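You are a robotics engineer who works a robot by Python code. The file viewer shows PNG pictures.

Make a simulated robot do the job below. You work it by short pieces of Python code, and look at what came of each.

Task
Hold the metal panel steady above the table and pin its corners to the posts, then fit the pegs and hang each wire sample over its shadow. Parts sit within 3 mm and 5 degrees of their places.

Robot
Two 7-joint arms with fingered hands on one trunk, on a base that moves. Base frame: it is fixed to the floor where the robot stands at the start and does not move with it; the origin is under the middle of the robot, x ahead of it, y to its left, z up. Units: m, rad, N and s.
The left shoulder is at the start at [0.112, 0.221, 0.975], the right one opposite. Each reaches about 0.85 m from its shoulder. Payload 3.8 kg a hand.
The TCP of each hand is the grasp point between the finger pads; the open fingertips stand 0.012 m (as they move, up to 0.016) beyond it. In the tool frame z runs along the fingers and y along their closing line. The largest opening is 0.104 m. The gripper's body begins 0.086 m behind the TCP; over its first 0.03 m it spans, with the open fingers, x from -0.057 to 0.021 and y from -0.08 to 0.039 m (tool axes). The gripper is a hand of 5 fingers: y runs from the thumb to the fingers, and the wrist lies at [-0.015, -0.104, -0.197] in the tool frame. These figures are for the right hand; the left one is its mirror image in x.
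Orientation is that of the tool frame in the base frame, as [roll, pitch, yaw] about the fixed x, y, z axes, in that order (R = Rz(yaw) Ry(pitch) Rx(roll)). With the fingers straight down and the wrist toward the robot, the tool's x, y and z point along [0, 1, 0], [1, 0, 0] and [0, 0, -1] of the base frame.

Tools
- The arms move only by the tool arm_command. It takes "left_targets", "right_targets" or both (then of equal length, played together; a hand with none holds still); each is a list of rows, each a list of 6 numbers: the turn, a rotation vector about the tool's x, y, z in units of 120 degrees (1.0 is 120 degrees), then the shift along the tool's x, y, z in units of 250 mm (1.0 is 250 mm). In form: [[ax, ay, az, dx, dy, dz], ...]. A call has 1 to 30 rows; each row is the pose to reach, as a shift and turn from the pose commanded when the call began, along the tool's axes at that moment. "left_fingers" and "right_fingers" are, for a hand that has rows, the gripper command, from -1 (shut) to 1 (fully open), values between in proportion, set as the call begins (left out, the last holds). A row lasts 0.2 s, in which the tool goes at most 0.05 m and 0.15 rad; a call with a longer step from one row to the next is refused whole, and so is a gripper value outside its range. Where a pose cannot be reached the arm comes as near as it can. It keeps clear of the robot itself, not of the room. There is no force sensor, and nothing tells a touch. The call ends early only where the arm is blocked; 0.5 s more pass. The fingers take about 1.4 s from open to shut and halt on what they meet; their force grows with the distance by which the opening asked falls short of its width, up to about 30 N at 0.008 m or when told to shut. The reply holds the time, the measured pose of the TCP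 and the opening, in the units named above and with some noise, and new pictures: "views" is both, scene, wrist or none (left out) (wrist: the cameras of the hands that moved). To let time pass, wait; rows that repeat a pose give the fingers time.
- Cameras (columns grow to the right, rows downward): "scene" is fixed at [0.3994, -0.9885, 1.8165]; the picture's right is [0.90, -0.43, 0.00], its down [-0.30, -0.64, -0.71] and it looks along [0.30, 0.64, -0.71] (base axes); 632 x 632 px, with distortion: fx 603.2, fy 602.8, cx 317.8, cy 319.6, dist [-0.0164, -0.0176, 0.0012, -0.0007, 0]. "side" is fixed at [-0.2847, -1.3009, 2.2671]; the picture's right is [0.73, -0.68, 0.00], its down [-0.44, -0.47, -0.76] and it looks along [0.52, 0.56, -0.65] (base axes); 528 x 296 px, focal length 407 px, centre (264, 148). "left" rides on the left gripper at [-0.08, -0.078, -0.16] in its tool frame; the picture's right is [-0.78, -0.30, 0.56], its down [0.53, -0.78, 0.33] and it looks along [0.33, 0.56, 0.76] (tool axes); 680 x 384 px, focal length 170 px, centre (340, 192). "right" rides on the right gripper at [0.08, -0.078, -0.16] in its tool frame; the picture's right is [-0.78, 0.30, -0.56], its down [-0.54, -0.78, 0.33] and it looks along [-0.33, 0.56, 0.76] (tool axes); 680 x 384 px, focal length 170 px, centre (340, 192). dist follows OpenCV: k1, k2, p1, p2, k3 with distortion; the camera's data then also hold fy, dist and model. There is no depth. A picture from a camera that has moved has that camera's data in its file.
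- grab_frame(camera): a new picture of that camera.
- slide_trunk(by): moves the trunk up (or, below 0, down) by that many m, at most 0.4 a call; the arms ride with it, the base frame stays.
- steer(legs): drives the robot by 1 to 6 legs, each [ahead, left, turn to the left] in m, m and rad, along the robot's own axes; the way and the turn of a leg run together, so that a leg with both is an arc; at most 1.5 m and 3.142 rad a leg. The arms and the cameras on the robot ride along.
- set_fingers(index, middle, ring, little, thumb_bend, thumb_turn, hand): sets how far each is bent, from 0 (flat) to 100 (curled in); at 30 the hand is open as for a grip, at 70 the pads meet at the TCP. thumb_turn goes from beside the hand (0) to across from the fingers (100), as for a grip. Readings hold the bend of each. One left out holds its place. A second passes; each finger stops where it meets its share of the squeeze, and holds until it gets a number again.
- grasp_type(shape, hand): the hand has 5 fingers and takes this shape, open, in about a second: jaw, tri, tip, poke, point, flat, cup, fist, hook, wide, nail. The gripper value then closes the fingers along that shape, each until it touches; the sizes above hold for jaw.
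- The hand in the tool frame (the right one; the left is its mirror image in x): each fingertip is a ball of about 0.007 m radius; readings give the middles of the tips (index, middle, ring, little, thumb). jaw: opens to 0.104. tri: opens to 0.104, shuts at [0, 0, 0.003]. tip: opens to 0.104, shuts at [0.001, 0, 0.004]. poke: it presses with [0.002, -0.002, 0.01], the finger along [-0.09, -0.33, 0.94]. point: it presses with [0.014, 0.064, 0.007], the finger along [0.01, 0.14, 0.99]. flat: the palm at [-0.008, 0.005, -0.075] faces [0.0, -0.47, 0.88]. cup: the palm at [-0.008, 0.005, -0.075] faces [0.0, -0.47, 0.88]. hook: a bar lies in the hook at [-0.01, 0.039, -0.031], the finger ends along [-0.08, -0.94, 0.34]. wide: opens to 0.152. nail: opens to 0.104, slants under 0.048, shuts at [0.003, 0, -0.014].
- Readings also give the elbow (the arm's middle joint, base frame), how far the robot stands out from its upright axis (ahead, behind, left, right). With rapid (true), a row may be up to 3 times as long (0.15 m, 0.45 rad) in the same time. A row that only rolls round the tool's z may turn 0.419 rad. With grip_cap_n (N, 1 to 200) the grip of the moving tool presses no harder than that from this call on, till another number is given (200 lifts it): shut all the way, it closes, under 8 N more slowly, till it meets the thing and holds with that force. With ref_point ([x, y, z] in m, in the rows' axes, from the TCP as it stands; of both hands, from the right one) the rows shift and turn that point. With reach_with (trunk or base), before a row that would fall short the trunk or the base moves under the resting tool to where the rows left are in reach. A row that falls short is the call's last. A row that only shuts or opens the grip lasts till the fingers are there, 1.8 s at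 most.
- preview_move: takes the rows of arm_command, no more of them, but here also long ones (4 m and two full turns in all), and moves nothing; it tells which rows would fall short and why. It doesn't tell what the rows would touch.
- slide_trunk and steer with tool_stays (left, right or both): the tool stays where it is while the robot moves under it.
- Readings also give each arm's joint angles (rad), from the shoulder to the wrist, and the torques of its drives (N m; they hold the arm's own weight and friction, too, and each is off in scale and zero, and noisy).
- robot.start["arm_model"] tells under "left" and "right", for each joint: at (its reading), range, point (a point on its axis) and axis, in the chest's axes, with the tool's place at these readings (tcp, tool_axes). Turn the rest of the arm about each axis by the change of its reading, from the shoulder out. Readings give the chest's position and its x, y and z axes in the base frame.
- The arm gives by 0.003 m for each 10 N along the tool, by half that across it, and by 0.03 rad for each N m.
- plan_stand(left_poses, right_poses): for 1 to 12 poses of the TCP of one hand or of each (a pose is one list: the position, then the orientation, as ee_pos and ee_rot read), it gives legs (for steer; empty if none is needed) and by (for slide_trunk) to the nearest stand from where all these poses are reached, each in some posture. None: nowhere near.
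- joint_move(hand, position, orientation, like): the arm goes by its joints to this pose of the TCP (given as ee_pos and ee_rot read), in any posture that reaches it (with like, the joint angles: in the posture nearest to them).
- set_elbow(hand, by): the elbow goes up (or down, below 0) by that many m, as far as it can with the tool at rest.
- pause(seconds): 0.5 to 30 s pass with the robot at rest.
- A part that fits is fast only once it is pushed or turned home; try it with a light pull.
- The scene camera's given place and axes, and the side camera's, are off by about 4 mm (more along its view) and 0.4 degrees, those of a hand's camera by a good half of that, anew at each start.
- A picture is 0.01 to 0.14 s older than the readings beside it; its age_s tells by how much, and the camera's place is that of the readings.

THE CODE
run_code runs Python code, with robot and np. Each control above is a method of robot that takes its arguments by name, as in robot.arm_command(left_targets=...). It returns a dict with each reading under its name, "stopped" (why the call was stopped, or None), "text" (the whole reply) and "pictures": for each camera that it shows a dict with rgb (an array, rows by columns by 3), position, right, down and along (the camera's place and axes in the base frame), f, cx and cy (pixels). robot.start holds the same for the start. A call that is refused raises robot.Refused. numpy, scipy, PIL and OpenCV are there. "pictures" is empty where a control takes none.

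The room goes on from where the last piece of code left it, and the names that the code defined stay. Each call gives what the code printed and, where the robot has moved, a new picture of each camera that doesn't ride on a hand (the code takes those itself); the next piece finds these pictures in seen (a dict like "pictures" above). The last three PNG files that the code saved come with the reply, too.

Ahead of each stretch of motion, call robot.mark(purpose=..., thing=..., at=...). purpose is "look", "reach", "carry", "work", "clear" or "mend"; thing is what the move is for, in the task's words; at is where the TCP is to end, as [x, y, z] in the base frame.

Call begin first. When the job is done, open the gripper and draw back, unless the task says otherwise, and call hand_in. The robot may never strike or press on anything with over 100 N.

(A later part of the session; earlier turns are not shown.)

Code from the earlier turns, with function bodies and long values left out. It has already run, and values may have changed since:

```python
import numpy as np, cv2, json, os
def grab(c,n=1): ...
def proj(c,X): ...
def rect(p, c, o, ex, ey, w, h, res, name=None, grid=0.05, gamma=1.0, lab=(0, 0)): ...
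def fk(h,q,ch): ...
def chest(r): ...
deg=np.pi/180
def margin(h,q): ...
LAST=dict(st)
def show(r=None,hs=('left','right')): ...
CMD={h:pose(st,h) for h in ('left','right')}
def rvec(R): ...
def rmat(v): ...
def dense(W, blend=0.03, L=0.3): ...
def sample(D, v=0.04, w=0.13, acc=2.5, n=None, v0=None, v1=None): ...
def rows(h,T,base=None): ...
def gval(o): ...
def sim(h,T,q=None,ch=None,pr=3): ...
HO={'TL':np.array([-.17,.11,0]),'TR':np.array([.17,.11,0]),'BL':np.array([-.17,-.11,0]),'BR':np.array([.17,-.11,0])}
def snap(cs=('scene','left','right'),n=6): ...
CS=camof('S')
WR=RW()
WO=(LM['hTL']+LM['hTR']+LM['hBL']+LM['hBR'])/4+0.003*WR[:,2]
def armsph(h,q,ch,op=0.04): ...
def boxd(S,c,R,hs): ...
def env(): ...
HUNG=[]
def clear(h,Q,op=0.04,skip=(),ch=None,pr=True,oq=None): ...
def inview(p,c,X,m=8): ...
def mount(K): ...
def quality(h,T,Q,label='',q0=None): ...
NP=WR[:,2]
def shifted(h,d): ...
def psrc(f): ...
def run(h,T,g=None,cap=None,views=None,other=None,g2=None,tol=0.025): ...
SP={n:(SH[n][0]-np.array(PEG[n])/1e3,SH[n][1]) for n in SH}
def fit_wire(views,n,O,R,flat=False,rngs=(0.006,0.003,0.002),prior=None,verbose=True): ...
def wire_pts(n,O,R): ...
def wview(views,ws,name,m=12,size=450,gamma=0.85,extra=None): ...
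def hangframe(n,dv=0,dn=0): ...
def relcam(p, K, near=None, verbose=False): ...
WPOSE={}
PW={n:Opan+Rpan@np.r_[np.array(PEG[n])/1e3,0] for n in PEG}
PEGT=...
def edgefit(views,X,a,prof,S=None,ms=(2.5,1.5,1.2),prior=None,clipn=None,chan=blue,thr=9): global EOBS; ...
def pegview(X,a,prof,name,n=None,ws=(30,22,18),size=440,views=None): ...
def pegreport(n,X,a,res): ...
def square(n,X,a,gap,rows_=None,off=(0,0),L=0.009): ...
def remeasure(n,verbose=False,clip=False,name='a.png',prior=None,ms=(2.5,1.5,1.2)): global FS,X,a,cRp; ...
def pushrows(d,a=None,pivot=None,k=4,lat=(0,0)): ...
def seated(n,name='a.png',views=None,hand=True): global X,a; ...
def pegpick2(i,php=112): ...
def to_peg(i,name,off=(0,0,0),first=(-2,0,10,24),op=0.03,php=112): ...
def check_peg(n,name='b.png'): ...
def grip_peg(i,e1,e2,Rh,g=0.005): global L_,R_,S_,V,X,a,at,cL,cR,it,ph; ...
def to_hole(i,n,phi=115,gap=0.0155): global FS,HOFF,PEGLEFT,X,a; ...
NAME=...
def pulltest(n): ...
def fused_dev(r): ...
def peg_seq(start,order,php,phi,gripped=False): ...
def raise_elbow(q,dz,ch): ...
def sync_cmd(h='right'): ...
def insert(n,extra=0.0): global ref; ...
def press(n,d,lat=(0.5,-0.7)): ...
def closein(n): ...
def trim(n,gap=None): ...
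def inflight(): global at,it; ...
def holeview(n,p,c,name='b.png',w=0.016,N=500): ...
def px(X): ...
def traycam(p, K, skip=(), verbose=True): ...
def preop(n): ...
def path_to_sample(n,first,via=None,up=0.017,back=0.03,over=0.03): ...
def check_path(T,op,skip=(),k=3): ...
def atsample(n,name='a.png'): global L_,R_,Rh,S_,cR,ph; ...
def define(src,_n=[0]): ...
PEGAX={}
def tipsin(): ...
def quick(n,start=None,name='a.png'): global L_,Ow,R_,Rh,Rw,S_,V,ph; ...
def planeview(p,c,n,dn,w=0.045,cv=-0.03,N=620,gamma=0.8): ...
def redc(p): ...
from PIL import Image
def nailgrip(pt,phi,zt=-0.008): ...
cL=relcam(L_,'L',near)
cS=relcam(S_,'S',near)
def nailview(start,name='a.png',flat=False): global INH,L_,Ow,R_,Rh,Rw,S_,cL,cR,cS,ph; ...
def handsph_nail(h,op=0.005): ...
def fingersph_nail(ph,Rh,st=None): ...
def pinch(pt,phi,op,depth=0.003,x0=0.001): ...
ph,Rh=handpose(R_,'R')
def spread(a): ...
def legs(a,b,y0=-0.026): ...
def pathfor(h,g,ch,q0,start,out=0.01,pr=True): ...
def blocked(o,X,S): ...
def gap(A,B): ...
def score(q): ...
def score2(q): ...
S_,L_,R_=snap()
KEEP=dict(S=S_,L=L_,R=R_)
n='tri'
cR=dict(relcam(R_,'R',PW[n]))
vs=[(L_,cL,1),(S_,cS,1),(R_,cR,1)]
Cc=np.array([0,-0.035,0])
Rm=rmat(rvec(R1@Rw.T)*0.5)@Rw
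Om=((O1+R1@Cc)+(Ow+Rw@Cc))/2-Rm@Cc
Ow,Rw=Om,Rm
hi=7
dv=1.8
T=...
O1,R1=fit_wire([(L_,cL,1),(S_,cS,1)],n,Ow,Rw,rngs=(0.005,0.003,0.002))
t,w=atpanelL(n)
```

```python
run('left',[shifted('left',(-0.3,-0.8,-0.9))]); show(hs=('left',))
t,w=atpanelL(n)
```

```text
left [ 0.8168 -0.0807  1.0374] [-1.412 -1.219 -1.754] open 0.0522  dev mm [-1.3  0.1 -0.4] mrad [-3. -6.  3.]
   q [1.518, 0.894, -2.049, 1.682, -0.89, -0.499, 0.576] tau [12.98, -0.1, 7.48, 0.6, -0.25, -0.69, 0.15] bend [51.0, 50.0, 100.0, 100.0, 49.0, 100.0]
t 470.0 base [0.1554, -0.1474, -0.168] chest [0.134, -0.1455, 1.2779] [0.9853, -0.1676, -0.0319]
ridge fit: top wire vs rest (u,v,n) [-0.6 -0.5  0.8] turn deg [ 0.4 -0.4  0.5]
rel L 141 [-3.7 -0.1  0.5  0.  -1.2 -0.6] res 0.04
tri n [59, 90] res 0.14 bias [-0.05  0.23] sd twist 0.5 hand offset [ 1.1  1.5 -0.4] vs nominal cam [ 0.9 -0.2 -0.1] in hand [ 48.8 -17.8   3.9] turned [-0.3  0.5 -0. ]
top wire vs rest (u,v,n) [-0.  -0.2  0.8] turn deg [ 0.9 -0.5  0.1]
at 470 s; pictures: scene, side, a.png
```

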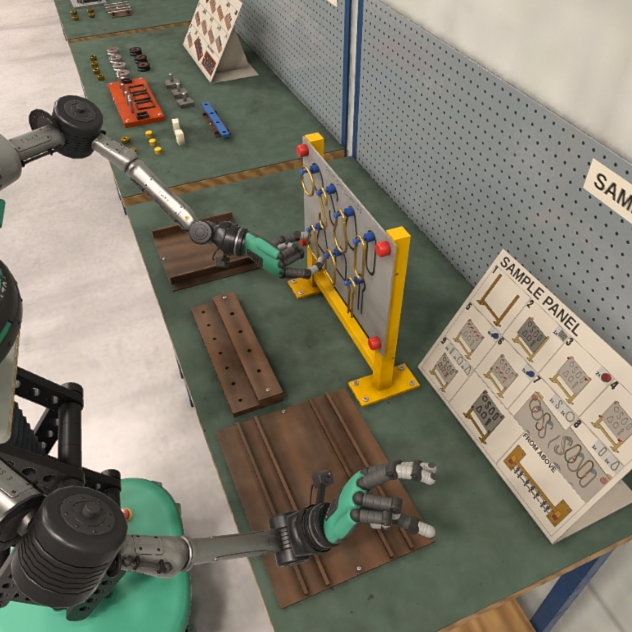

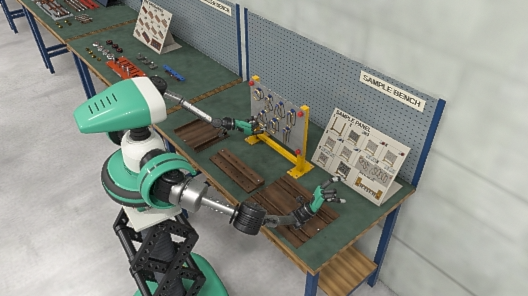

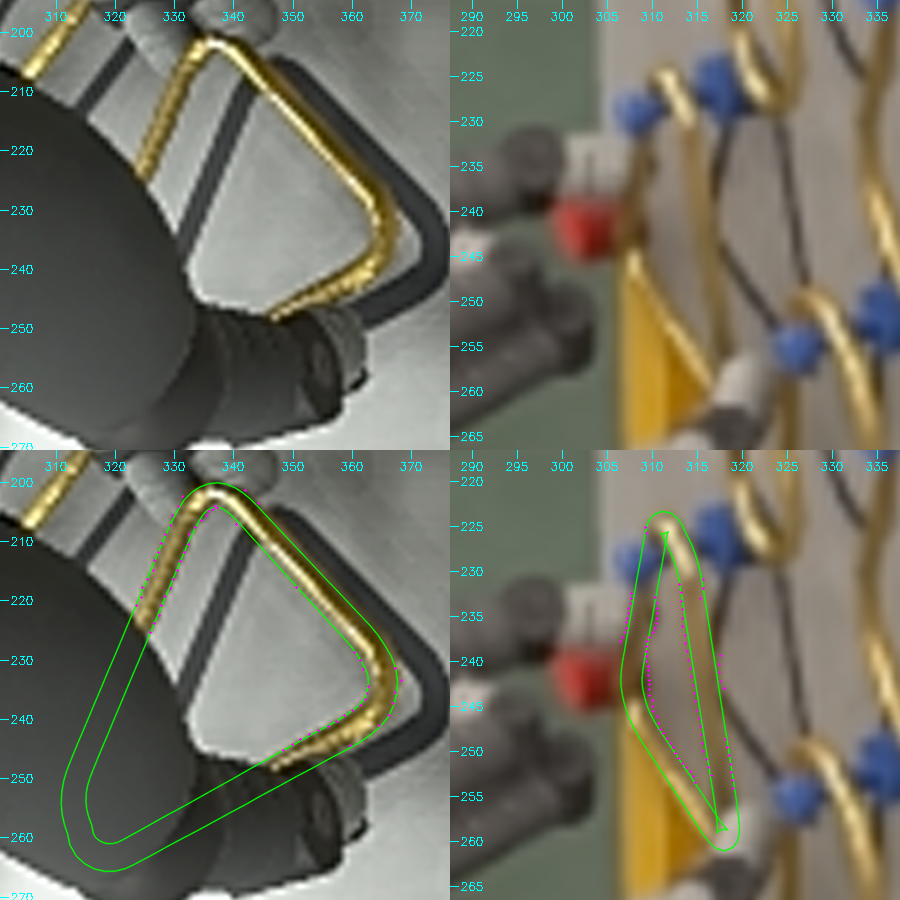

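```python
robot.mark(purpose='clear',thing='wire sample: '+NAME[n],at=[float(x) for x in CMD['left'][0]+NP*0.06])
run('left',[CMD['left']],g=gval(0.069)); show(hs=('left',))
t,w=atpanelL(n,grip=False,start=(Ow,Rw))
tips=np.array(LAST['left_fingertips'])[[0,1,4]]; tt=(ph+tips@Rh.T-Ow)@Rw; W=np.c_[SP[n][0],0*SP[n][0][:,0]]; print('tips in frame',np.round(tt*1e3,1).tolist(),np.round([np.linalg.norm(W-x,axis=1).min()*1e3 for x in tt],1))
d=(wire_pts(n,Ow,Rw)-wire_pts(n,*hangframe(n)))@WR*1e3; print('vs shadow',np.round(d.mean(0),1))
```

```text
left [ 0.8168 -0.0806  1.0371] [-1.412 -1.219 -1.754] open 0.0696  dev mm [-1.3  0.2 -0.7] mrad [-3. -6.  3.]
   q [1.518, 0.894, -2.049, 1.682, -0.89, -0.499, 0.576] tau [13.81, 0.32, 7.63, 0.93, -0.29, -0.82, 0.07] bend [43.0, 43.0, 97.0, 97.0, 43.0, 99.0]
t 471.5 base [0.1555, -0.1474, -0.166] chest [0.1341, -0.1455, 1.2779] [0.9853, -0.1675, -0.032]
ridge fit: top wire vs rest (u,v,n) [-0.6 -0.5  1. ] turn deg [ 0.8 -1.1  0.6]
rel L 142 [-3.7 -0.1 -0.   0.2 -1.2 -0.6] res 0.05
tri n [71, 77] res 0.15 bias [-0.05  0.21] sd twist 0.6 top wire vs rest (u,v,n) [ 0.2 -0.1  1.1] turn deg [ 1.2 -0.8 -0.1]
tips in frame [[36.5, -75.2, -4.4], [42.8, -58.1, -3.4], [-40.8, -38.4, 0.1]] [15.3 13.8 16.6]
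vs shadow [0.9 0.6 0.2]
at 472 s; pictures: scene, side, a.png
```

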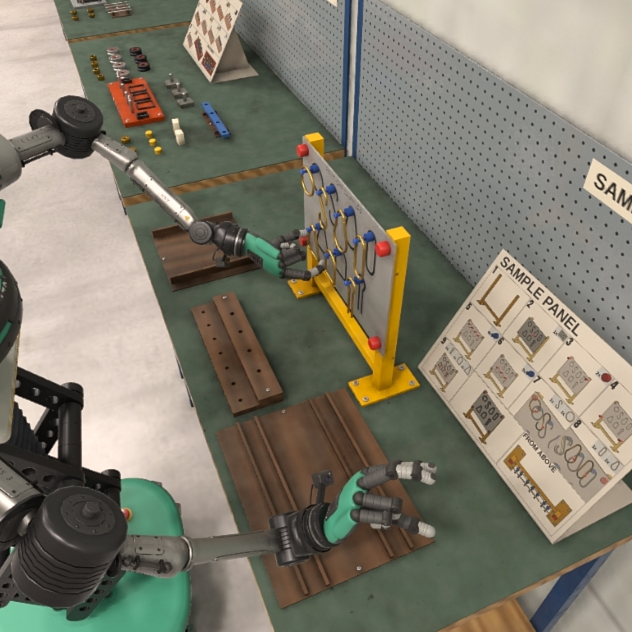

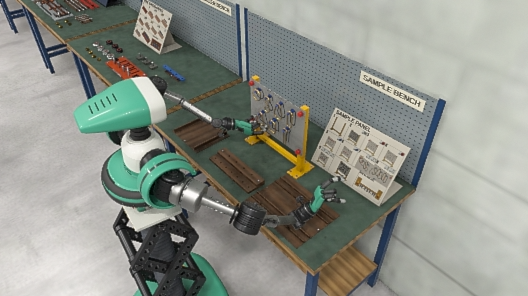

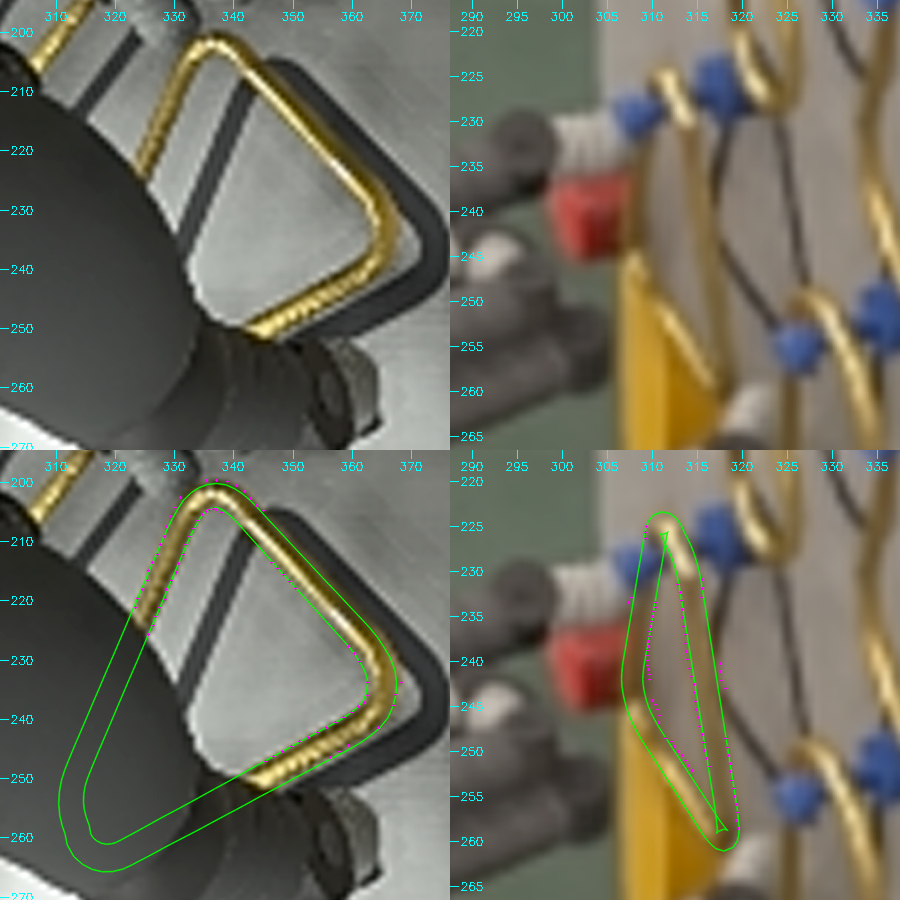

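```python
HUNG.append('tri'); E=env(); ch=chest(LAST); qL=np.array(LAST['left_joint angles']); tL,RL=mount('L')
ALLW=np.concatenate([wire_pts(m,*WPOSE[m])[::8] for m in WPOSE]+[[WO+WR@(HO[k]+[0,0,.012]) for k in HO]]); SR=armsph('right',np.array(LAST['right_joint angles']),ch,0.1)[0]
def score3(q):
    if margin('left',q)<0.25 or q[5]>-0.4: return None
    S=armsph('left',q,ch,0.1)[0]; p,R=fk('left',q,ch)[:2]; co=p+R@tL; c=dict(cL); c['t']=co; c['R']=R@RL
    ce=min(boxd(S,*b).min() for b in E.values()); v=1-inview(L_,c,ALLW,10).mean(); bl=blocked(co,ALLW,S); bs=blocked(CS['t'],ALLW,S); dist=np.linalg.norm(co-WO)
    return (np.linalg.norm(q-qL)*1.0+60*max(0,0.10-ce)+5*v+5*bl+5*bs+dist*3,q,p,R,ce,v,bl,bs,dist)
rng=np.random.default_rng(3); bb=None
for k in range(1200):
    s=score3(qL+rng.normal(size=7)*0.35)
    if s and (bb is None or s[0]<bb[0]): bb=s
for k in range(1200):
    s=score3(bb[1]+rng.normal(size=7)*0.07*(rng.random(7)<0.6))
    if s and s[0]<bb[0]: bb=s
print('%.2f'%bb[0],np.round(bb[1],2),np.round(qL,2),np.round(bb[2],3),np.round(bb[4:],2),'turn',np.round(rvec(bb[3]@CMD['left'][1].T)/deg))
PL=(bb[2],bb[3]); p,R0=CMD['left']; T0=[(p+NP*d/1e3,R0) for d in (3,13)]; A=(p+NP*0.075,R0)
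T=T0+sample(dense([T0[-1],A,PL],[0.035]),v=0.04,w=0.12,v0=(0.02,0.0)); Q=sim('left',T,pr=0); quality('left',T,Q); clear('left',Q[4:],0.07); print(robot.preview_move(left_targets=rows('left',T))['text'][:40])
```

```text
1.78 [ 1.58  1.22 -2.02  1.52 -0.97 -0.52  0.51] [ 1.52  0.89 -2.05  1.68 -0.89 -0.5   0.58] [0.876 0.199 1.115] [0.1  0.   0.01 0.   0.44] turn [  9. -13.  25.]
 n 14 end [ 1.63  1.22 -2.09  1.52 -0.97 -0.53  0.53] margin 0.43 maxdq 0.13 travel 2.1 min|j6| 0.49 err 0.0000 elbow [0.38 0.31 1.27]
clear mm: panel 13@4, postL 19@4, Htri 22@2, NBL 31@3, Ptri 44@2, HD 59@0
every row is in reach
left fingertips at
at 472 s; pictures: scene, side
```

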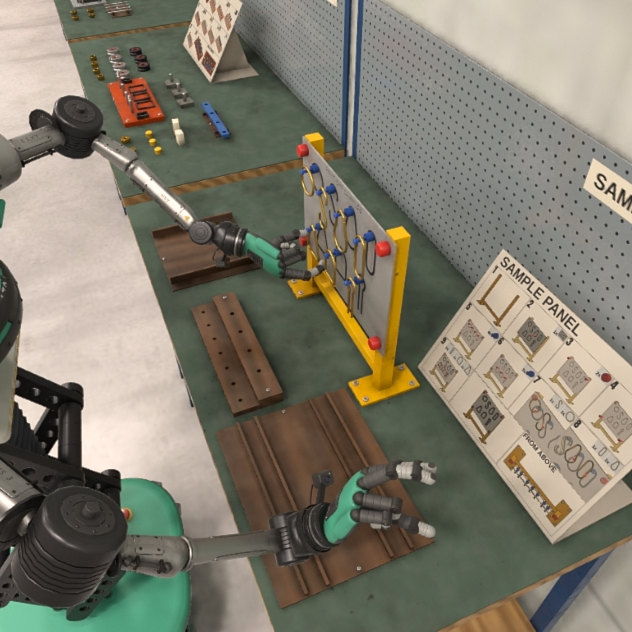

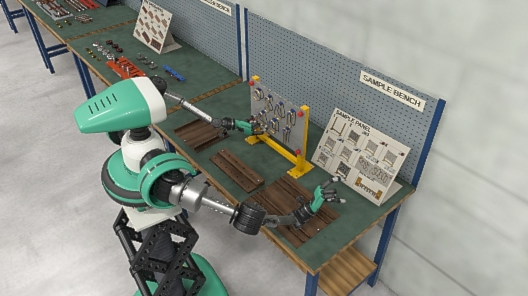

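```python
def score4(q):
    s=score3(q)
    return s and (s[0]+40*max(0,s[2][0]-0.73),)+s[1:]
bb=None
for k in range(1500):
    s=score4(qL+np.array([0,0.2,0,0.3,0,0,0])+rng.normal(size=7)*0.3)
    if s and (bb is None or s[0]<bb[0]): bb=s
for k in range(1200):
    s=score4(bb[1]+rng.normal(size=7)*0.07*(rng.random(7)<0.6))
    if s and s[0]<bb[0]: bb=s
print('%.2f'%bb[0],np.round(bb[1],2),np.round(bb[2],3),np.round(bb[4:],2),'turn',np.round(rvec(bb[3]@CMD['left'][1].T)/deg),'cam',np.round((bb[2]+bb[3]@tL-WO)@WR,2))
PL=(bb[2],bb[3]); p,R0=CMD['left']; T0=[(p+NP*d/1e3,R0) for d in (3,13)]; A=(p+NP*0.075,R0)
T=T0+sample(dense([T0[-1],A,PL],[0.03]),v=0.04,w=0.12,v0=(0.02,0.0)); Q=sim('left',T,pr=0); quality('left',T,Q); clear('left',Q[3:],0.07); print(robot.preview_move(left_targets=rows('left',T))['text'][:40])
```

```text
1.51 [ 1.52  1.01 -1.98  2.11 -1.02 -0.67  0.49] [ 0.696 -0.159  1.136] [0.1  0.02 0.   0.   0.3 ] turn [-10. -11. -11.] cam [-0.12 -0.08  0.26]
 n 10 end [ 1.57  1.   -2.03  2.11 -1.02 -0.69  0.51] margin 0.40 maxdq 0.13 travel 1.5 min|j6| 0.49 err 0.0000 elbow [0.43 0.26 1.26]
clear mm: Htri 20@0, HD 26@0, panel 42@0, Ptri 44@0, NBL 54@0, postL 54@0
every row is in reach
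left fingertips at
at 472 s; pictures: scene, side
```

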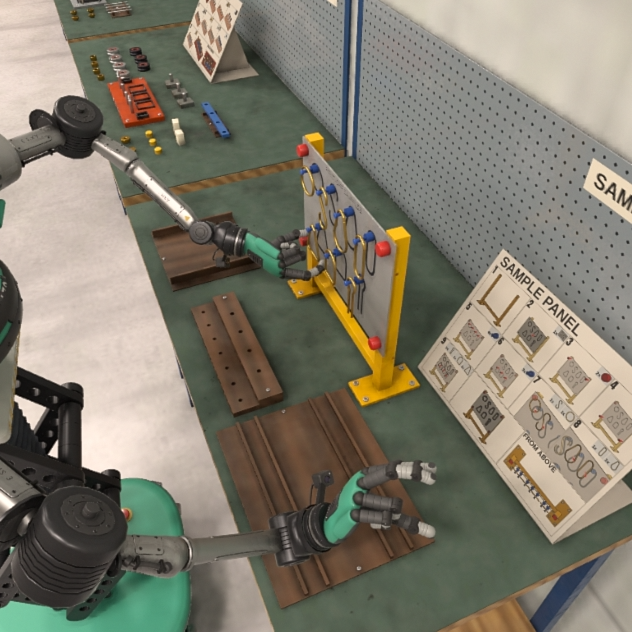

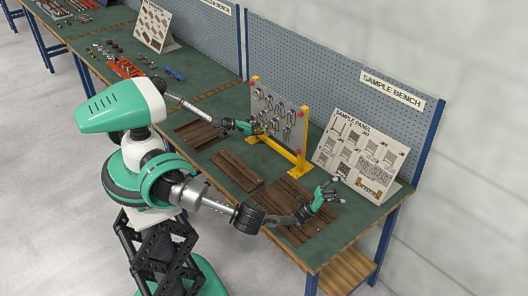

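```python
robot.mark(purpose='clear',thing='sample panel',at=[float(x) for x in PL[0]])
run('left',T[:4]); run('left',T[4:],g=1.0); show()
S_,L_,R_=snap()
Image.fromarray(L_['rgb'].astype(np.uint8)).resize((1360,768),Image.BICUBIC).save('c.png')
for m in ['ring','S','pear','oval','tri','D','cotter']: check_hung(m,'a.png' if m=='tri' else None,False)
```

```text
left [ 0.6952 -0.1601  1.1354] [-0.633 -1.252 -2.69 ] open 0.097  dev mm [-1.2 -1.5 -0.9] mrad [-5. -0.  4.]
   q [1.562, 0.998, -2.032, 2.115, -1.012, -0.703, 0.497] tau [11.41, 0.54, 7.39, 1.85, -0.56, -0.7, 0.13] bend [30.0, 30.0, 95.0, 96.0, 35.0, 97.0]
right [ 0.6911 -0.6959  1.1059] [1.423 0.152 0.858] open 0.0987  dev mm [ 0.3  0.2 -0.2] mrad [ 0. -0.  1.]
   q [1.241, 0.899, -1.983, 1.176, -1.045, -1.634, 2.424] tau [14.42, 3.63, 5.42, -1.44, -0.39, -0.78, -0.03] bend [33.0, 32.0, 95.0, 96.0, 31.0, 97.0]
t 474.5 base [0.1555, -0.1474, -0.166] chest [0.1355, -0.1448, 1.2786] [0.9853, -0.1675, -0.0323]
ring n [102, 61] res 0.13 bias [-0.05  0.22] sd twist 0.6 top wire vs rest (u,v,n) [ 1.3  0.4 -0.7] turn deg [-0.3  1.7 -0. ]
   vs shadow: mean [ 1.1  0.7 -0.5] max 1.9
S n [91, 90] res 0.17 bias [-0.04  0.2 ] sd twist 0.9 top wire vs rest (u,v,n) [0.9 0.2 0.8] turn deg [-0.2 -1.9 -0.5]
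   vs shadow: mean [0.9 0.2 0.9] max 1.8
pear n [135, 120] res 0.22 bias [-0.06  0.17] sd twist 0.5 top wire vs rest (u,v,n) [-0.4 -0.6  0.1] turn deg [0.3 0.9 0.9]
   vs shadow: mean [-0.  -0.6 -0.2] max 1.1
oval n [89, 104] res 0.15 bias [-0.09  0.15] sd twist 0.7 top wire vs rest (u,v,n) [-2.1 -1.5  0.1] turn deg [0.1 1.9 0.8]
   vs shadow: mean [-0.6 -2.1  0.1] max 2.6
tri n [87, 84] res 0.13 bias [-0.06  0.18] sd twist 0.7 top wire vs rest (u,v,n) [-0.2 -0.6  0.7] turn deg [ 1.2 -1.6 -0.1]
   vs shadow: mean [ 0.5  0.1 -0.2] max 1.6
D n [126, 87] res 0.19 bias [-0.03  0.18] sd twist 0.6 top wire vs rest (u,v,n) [ 0.8 -1.9  0.9] turn deg [-0.5 -2.6 -1.6]
   vs shadow: mean [ 0.4 -0.8  1.2] max 2.9
cotter n [104, 75] res 0.16 bias [-0.02  0.18] sd twist 1.3 top wire vs rest (u,v,n) [ 0.4 -1.2 -0.4] turn deg [-0.3  0.9 -0.2]
   vs shadow: mean [ 0.3 -1.6 -0.2] max 1.7
at 479 s; pictures: scene, side, c.png, a.png
```

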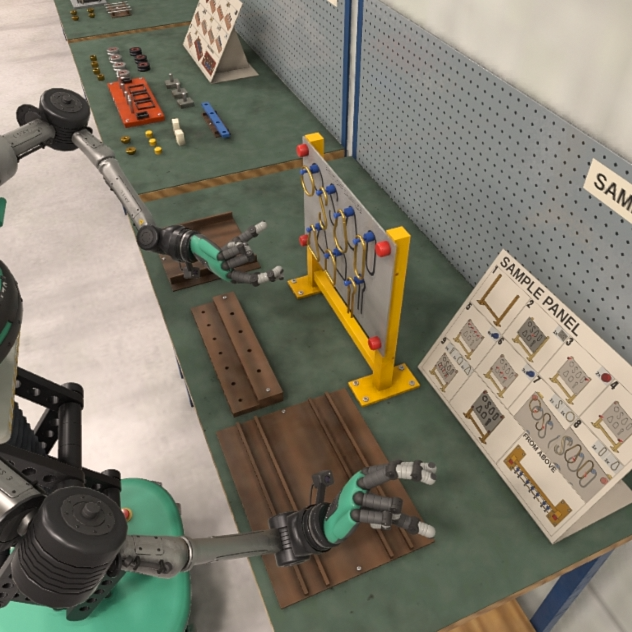

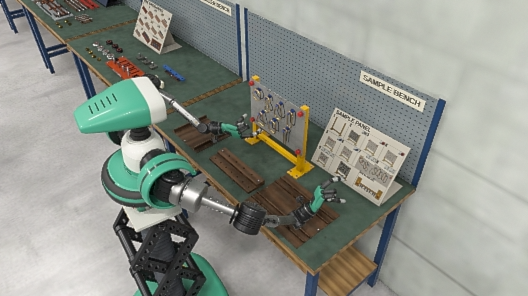

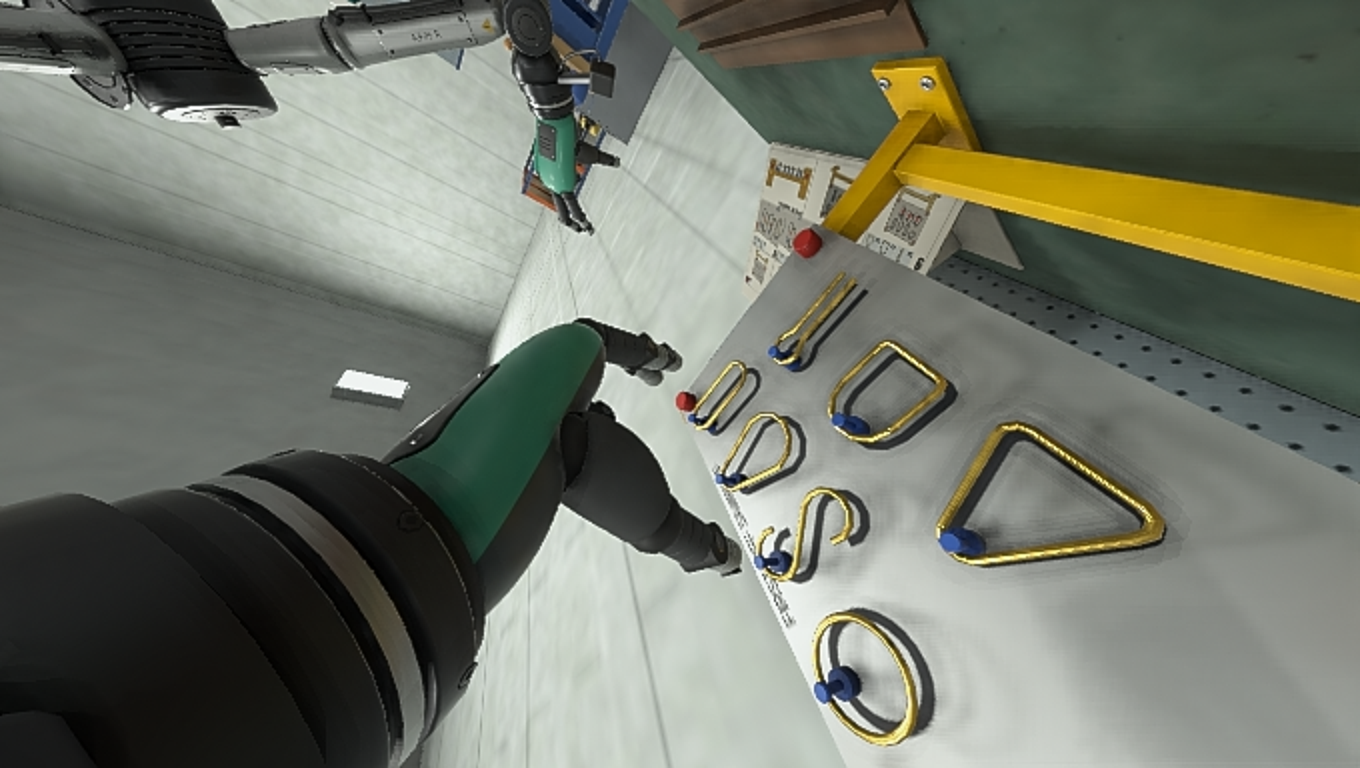

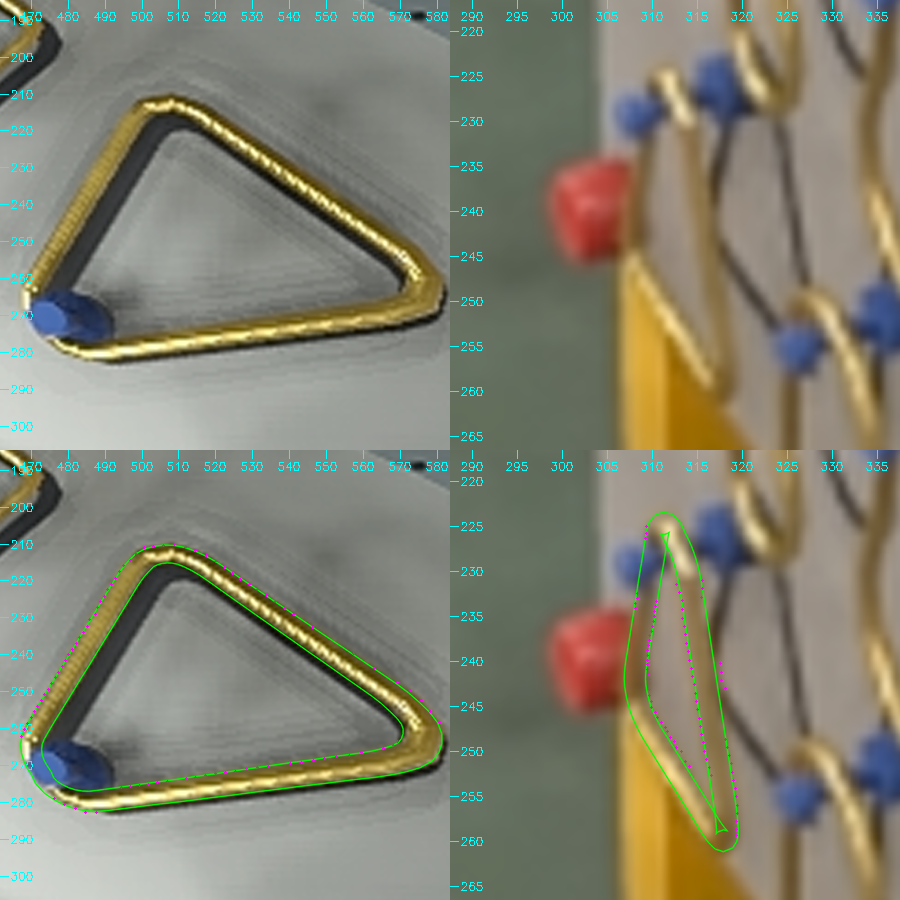

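```python
for m in ['ring','S','pear','oval','tri','D','cotter']:
    cl=dict(relcam(L_,'L',PW[m],False)); cs=dict(relcam(S_,'S',PW[m],False)); vs=[(L_,cl,1),(S_,cs,0.8)]
    Wp=np.concatenate([wire_pts(k,*WPOSE[k]) for k in WPOSE]); Sx=np.c_[Wp,np.full(len(Wp),0.003)]
    X,a,res=edgefit(vs,PW[m]+NP*0.0003,NP,PEGT,Sx,ms=(2,1.5,1.2),prior=lambda X,B:((X-PW[m])@WR)[:2]/0.0006)
    print(m,'res %.2f'%res,'base',np.round((X-PW[m])@WR*1e3,1),'tilt deg',np.round((a@WR)[:2]/deg,1))
L2=grab('left',6); dd=np.abs(L2['f32']-L_['f32']).mean(2)[170:380,340:600]; print('frame change mean %.2f max %.1f'%(dd.mean(),dd.max()))
s0=robot.start['pictures']['scene']['rgb']; s1=robot.grab_frame(camera='scene')['pictures']['scene']['rgb']
Image.fromarray(np.hstack([s0,s1])).save('a.png')
# the panel seen square-on in the plane where the samples hang
im=rect(L_,dict(relcam(L_,'L',None,False)),WO+WR@[-0.2,0.14,0.021],WR[:,0],-WR[:,1],0.4,0.28,0.0004,None,grid=0,gamma=0.85).copy()
for m in WPOSE:
    Q=(wire_pts(m,*hangframe(m))-WO)@WR; cv2.polylines(im,[np.round(np.c_[Q[:,0]+0.2,0.14-Q[:,1]]/0.0004*16).astype(np.int32)],False,(255,0,255),1,cv2.LINE_AA,4)
Image.fromarray(im).save('b.png')
```

```text
ring res 0.21 base [-0.1  1.  -0.1] tilt deg [ 0.9 -2.5]
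S res 0.27 base [-0.8  0.1  0.3] tilt deg [ 1.3 -1.9]
pear res 0.21 base [-0.7  0.   0.1] tilt deg [ 0.7 -0.8]
oval res 0.17 base [-0.2  0.   0.4] tilt deg [ 2.  -3.7]
tri res 0.17 base [1.  0.6 0.9] tilt deg [-0.8 -4.5]
D res 0.23 base [ 1.3 -0.1  0.7] tilt deg [-2.2 -5.2]
cotter res 0.20 base [ 0.  -0.2 -0.4] tilt deg [-0.2 -1.8]
frame change mean 0.74 max 79.2
at 482 s; pictures: a.png, b.png
```

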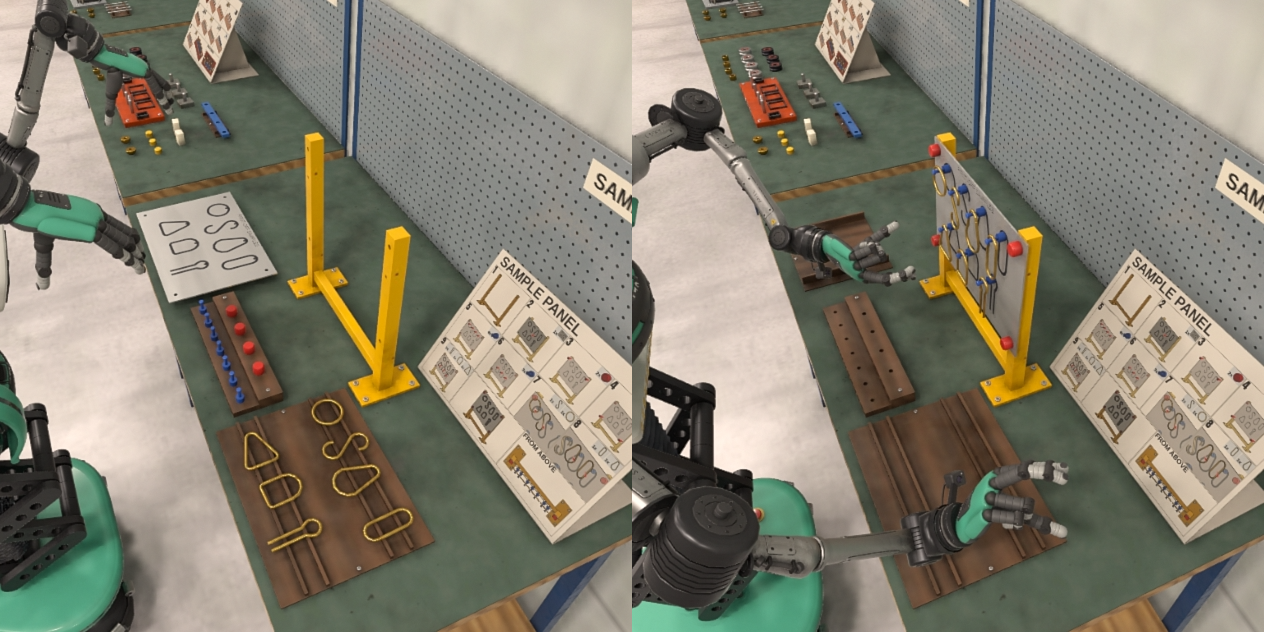

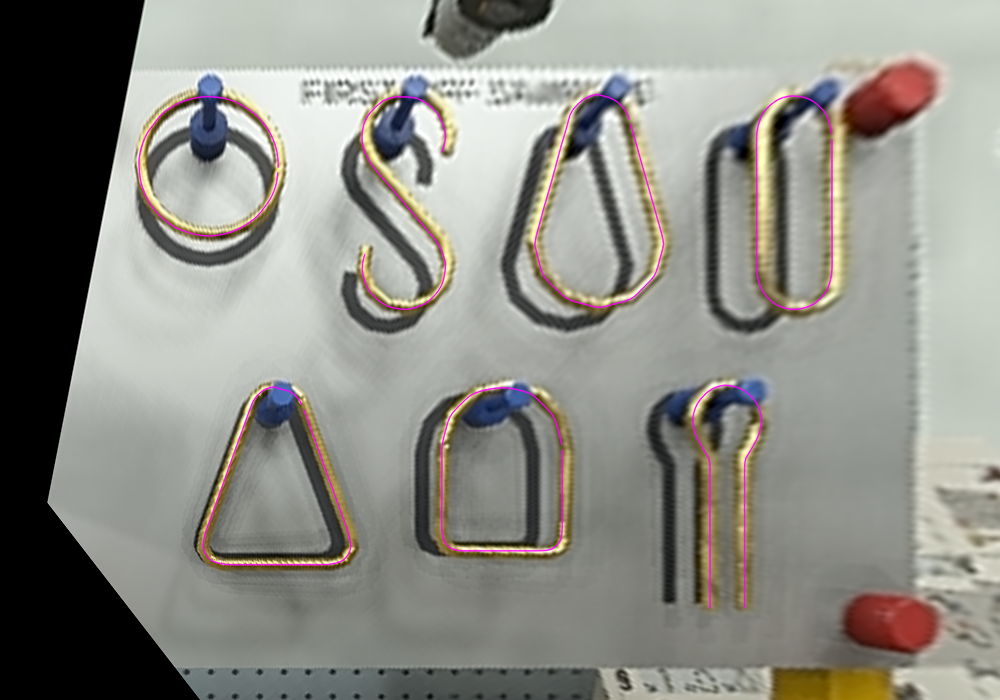

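```python
print({k:(np.round((v[0]-PW[k])@WR*1e3,1).tolist(),np.round((v[1]@WR)[:2]/deg,1).tolist()) for k,v in PEGAX.items()} if isinstance(list(PEGAX.values())[0],tuple) else PEGAX)
print(PEGT)
K=KEEP
for m in ['D','tri','oval','cotter']:
    Wp=np.concatenate([wire_pts(k,*WPOSE[k]) for k in WPOSE if k!='tri']); Sx=np.c_[Wp,np.full(len(Wp),0.003)]
    vs=[(K['L'],dict(K['L']['c']),1),(K['S'],dict(K['S']['c']),0.8)]
    X,a,res=edgefit(vs,PW[m]+NP*0.0003,NP,PEGT,Sx,ms=(2,1.5,1.2),prior=lambda X,B:((X-PW[m])@WR)[:2]/0.0003)
    print('earlier side view',m,'res %.2f'%res,'base',np.round((X-PW[m])@WR*1e3,1),'tilt deg',np.round((a@WR)[:2]/deg,1),'knob',np.round((X+a*0.031-PW[m])@WR*1e3,1))
    if m=='D': pegview(X,a,PEGT,'a.png',m,ws=(22,14),views=vs,size=480)
    Wp=np.concatenate([wire_pts(k,*WPOSE[k]) for k in WPOSE]); Sx=np.c_[Wp,np.full(len(Wp),0.003)]
    vs=[(L_,dict(relcam(L_,'L',PW[m],False)),1),(S_,dict(relcam(S_,'S',PW[m],False)),0.8)]
    X,a,res=edgefit(vs,PW[m]+NP*0.0003,NP,PEGT,Sx,ms=(2,1.5,1.2),prior=lambda X,B:((X-PW[m])@WR)[:2]/0.0003)
    print('   now',m,'res %.2f'%res,'base',np.round((X-PW[m])@WR*1e3,1),'tilt deg',np.round((a@WR)[:2]/deg,1),'knob',np.round((X+a*0.031-PW[m])@WR*1e3,1))
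    if m in('D','tri'): pegview(X,a,PEGT,'b.png' if m=='D' else 'c.png',m,ws=(18,14),views=vs,size=480)
print(np.argwhere(dd>30)[:10]+[170,340],(dd>30).sum())
```

```text
{'oval': ([0.0, -0.1, 0.4], [2.4, -0.8]), 'pear': ([-0.4, 0.2, 0.2], [0.3, 1.7]), 'S': ([-0.7, 0.1, 0.2], [3.0, 0.0]), 'ring': ([-1.0, 0.4, 0.3], [1.9, 0.4]), 'cotter': ([-0.1, -0.7, 0.0], [0.3, -0.5]), 'D': ([-0.0, -0.6, 0.6], [1.7, 0.7]), 'tri': ([-0.1, -0.1, 0.5], [2.2, 0.7])}
[[(0.0076, 0), (0.0076, 0.012)], [(0.0027, 0.012), (0.0027, 0.0295)], [(0.0035, 0.0287), (0.0049, 0.0295), (0.0049, 0.0328), (0.0041, 0.0336)]]
earlier side view D res 0.19 base [ 0.  -0.9  0.6] tilt deg [ 0.7 -2.9] knob [ 0.4 -2.4 31.5]
   now D res 0.26 base [ 0.1 -0.6  0.7] tilt deg [ 0.2 -4.4] knob [ 0.2 -2.9 31.6]
earlier side view tri res 0.16 base [-0.  -0.1  0.4] tilt deg [2.  0.3] knob [ 1.1  0.1 31.4]
   now tri res 0.18 base [1.  0.6 1. ] tilt deg [-0.8 -4.5] knob [ 0.6 -1.9 31.9]
earlier side view oval res 0.16 base [-0.   0.1  0.5] tilt deg [ 2.3 -3.3] knob [ 1.2 -1.7 31.4]
   now oval res 0.17 base [-0.   0.   0.4] tilt deg [ 2.1 -3.3] knob [ 1.1 -1.8 31.4]
earlier side view cotter res 0.17 base [ 0.1 -0.5  0. ] tilt deg [-0.3 -1.4] knob [-0.1 -1.2 31. ]
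   now cotter res 0.22 base [ 0.  -0.  -0.4] tilt deg [-0.3 -2. ] knob [-0.2 -1.1 30.6]
[[220 437]
 [220 522]
 [233 541]
 [246 560]] 4
at 482 s; pictures: a.png, b.png, c.png
```

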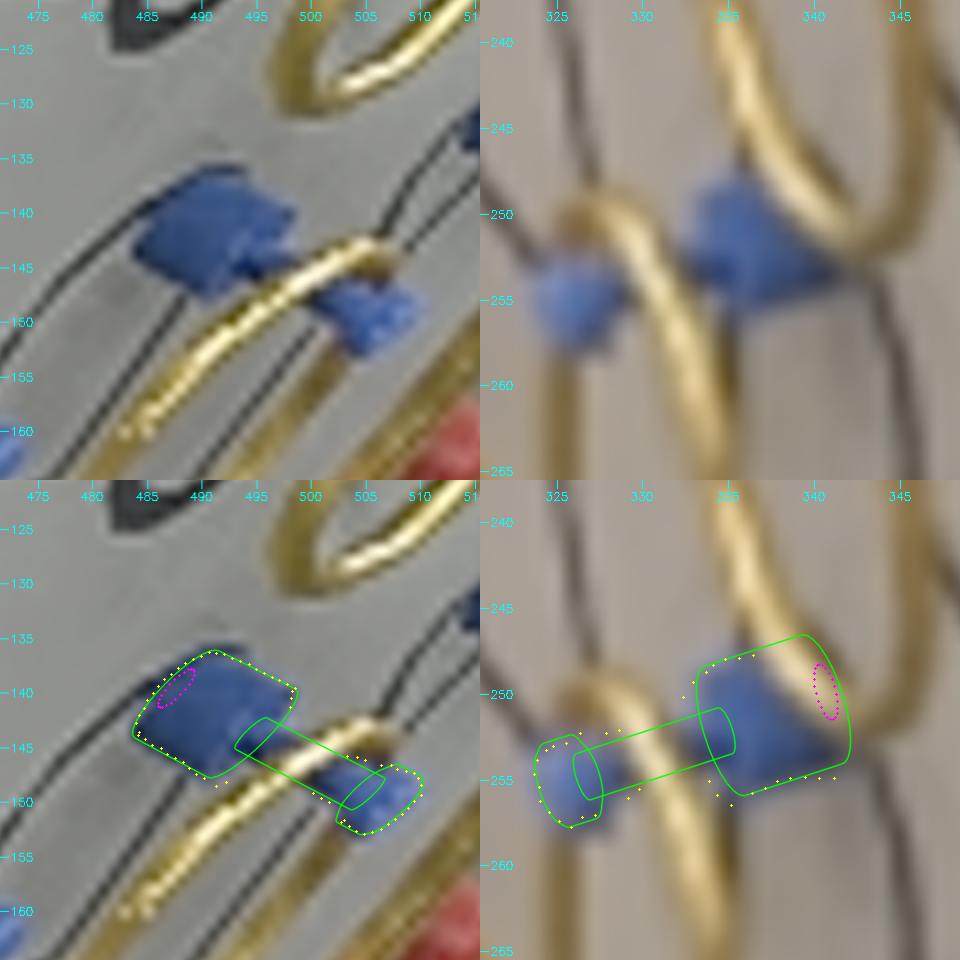

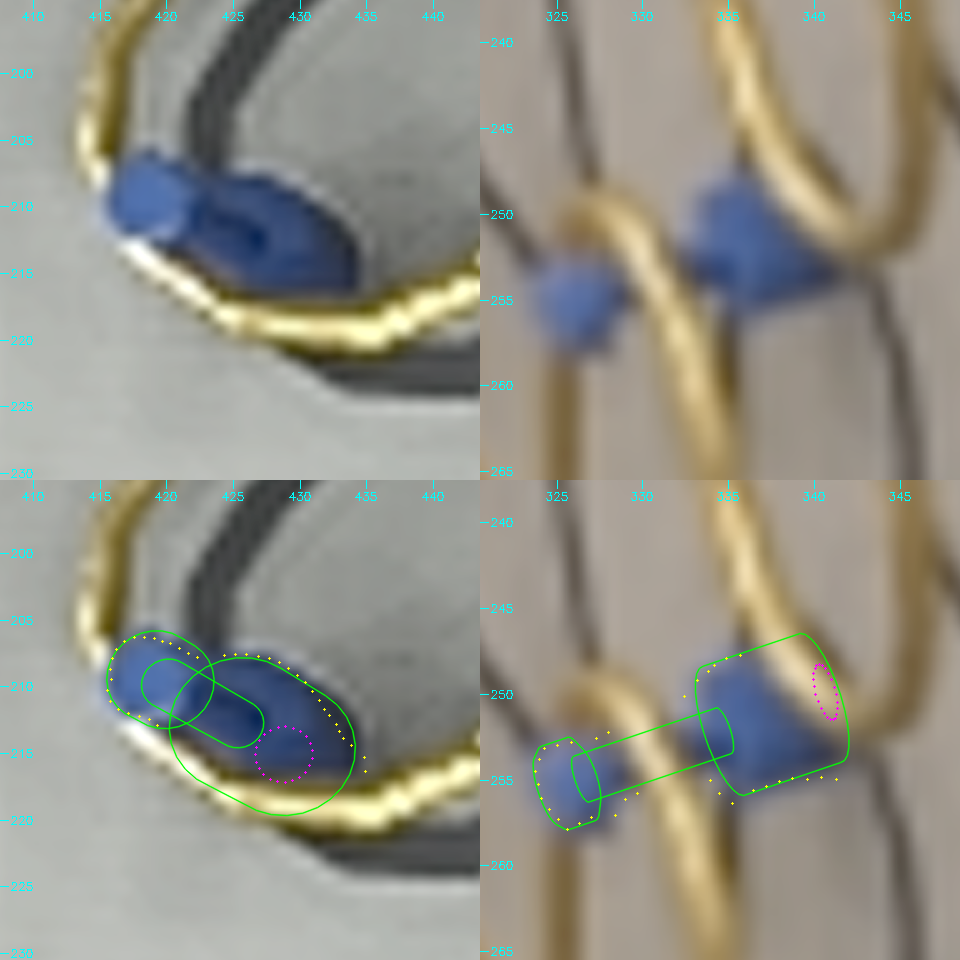

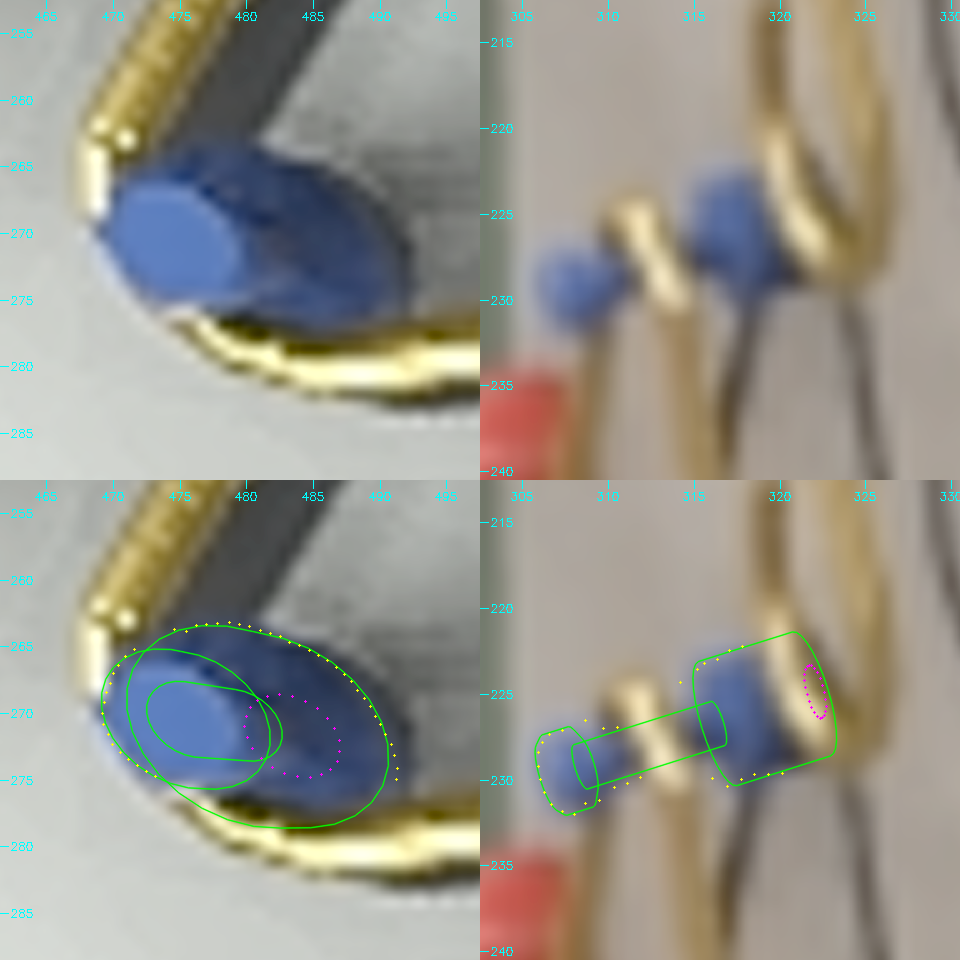

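```python
Lm=grab('left',16); Lm['st']=LAST; tl=[]; KN={}
for m in ['ring','S','pear','oval','tri','D','cotter']:
    c=dict(relcam(Lm,'L',PW[m],False)); n0=0.0340; w=0.013; N=390
    im=rect(Lm,c,PW[m]+WR@[-w,w,n0],WR[:,0],-WR[:,1],2*w,2*w,2*w/N,None,grid=0,gamma=0.8)[:N-1,:N-1].copy()
    f=lambda u,v:(int((u+w)/(2*w)*N),int((w-v)/(2*w)*N))
    for k in range(-4,5):
        cv2.circle(im,f(k/1e3,0),1,(255,255,0),-1); cv2.circle(im,f(0,k/1e3),1,(255,255,0),-1)
    cv2.circle(im,f(0,0),int(0.0049/(2*w)*N),(255,0,255),1); cv2.putText(im,m+' '+str(np.round((c['t']-PW[m])@WR,2)),(5,15),0,0.5,(255,0,0)); tl.append(im)
tl.append(tl[0]*0); Image.fromarray(np.vstack([np.hstack(tl[:4]),np.hstack(tl[4:])])).save('a.png')
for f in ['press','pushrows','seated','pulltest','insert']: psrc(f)
```

```text
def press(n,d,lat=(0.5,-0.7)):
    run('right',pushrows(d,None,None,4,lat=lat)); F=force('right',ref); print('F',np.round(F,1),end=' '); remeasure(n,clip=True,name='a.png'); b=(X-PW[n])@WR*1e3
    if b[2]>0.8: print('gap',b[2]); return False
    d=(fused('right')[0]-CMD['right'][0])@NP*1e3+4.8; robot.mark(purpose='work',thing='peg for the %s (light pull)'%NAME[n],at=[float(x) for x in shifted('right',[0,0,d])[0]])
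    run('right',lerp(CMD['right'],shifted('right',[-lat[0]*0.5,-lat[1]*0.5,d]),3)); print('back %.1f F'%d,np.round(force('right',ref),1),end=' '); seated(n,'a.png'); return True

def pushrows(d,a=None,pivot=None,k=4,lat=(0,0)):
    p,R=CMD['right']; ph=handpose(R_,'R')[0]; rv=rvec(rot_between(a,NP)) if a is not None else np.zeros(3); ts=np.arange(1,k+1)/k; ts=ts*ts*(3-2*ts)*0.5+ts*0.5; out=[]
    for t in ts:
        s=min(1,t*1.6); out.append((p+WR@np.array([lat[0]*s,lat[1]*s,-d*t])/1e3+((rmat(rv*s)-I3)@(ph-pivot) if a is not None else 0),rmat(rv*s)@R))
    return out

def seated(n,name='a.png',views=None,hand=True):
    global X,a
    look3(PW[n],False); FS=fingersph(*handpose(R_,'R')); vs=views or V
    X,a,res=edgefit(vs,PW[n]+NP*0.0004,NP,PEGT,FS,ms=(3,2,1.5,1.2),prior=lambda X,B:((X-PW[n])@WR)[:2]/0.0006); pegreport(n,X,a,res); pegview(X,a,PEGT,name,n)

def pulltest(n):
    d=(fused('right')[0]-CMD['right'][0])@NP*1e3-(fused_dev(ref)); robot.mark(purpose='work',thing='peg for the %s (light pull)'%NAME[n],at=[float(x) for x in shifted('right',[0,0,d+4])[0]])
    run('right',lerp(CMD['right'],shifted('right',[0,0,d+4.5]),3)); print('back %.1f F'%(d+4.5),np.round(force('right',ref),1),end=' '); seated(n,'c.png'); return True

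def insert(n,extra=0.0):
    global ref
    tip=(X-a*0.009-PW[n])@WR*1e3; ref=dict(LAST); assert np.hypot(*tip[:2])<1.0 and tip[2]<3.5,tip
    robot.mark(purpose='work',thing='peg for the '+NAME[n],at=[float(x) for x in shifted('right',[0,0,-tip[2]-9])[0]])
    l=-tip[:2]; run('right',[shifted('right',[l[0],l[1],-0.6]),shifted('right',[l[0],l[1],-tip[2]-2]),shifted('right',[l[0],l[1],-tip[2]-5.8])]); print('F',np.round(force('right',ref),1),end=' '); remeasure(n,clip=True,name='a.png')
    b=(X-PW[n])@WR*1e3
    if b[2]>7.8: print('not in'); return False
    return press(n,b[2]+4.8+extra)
at 487 s; pictures: a.png
```

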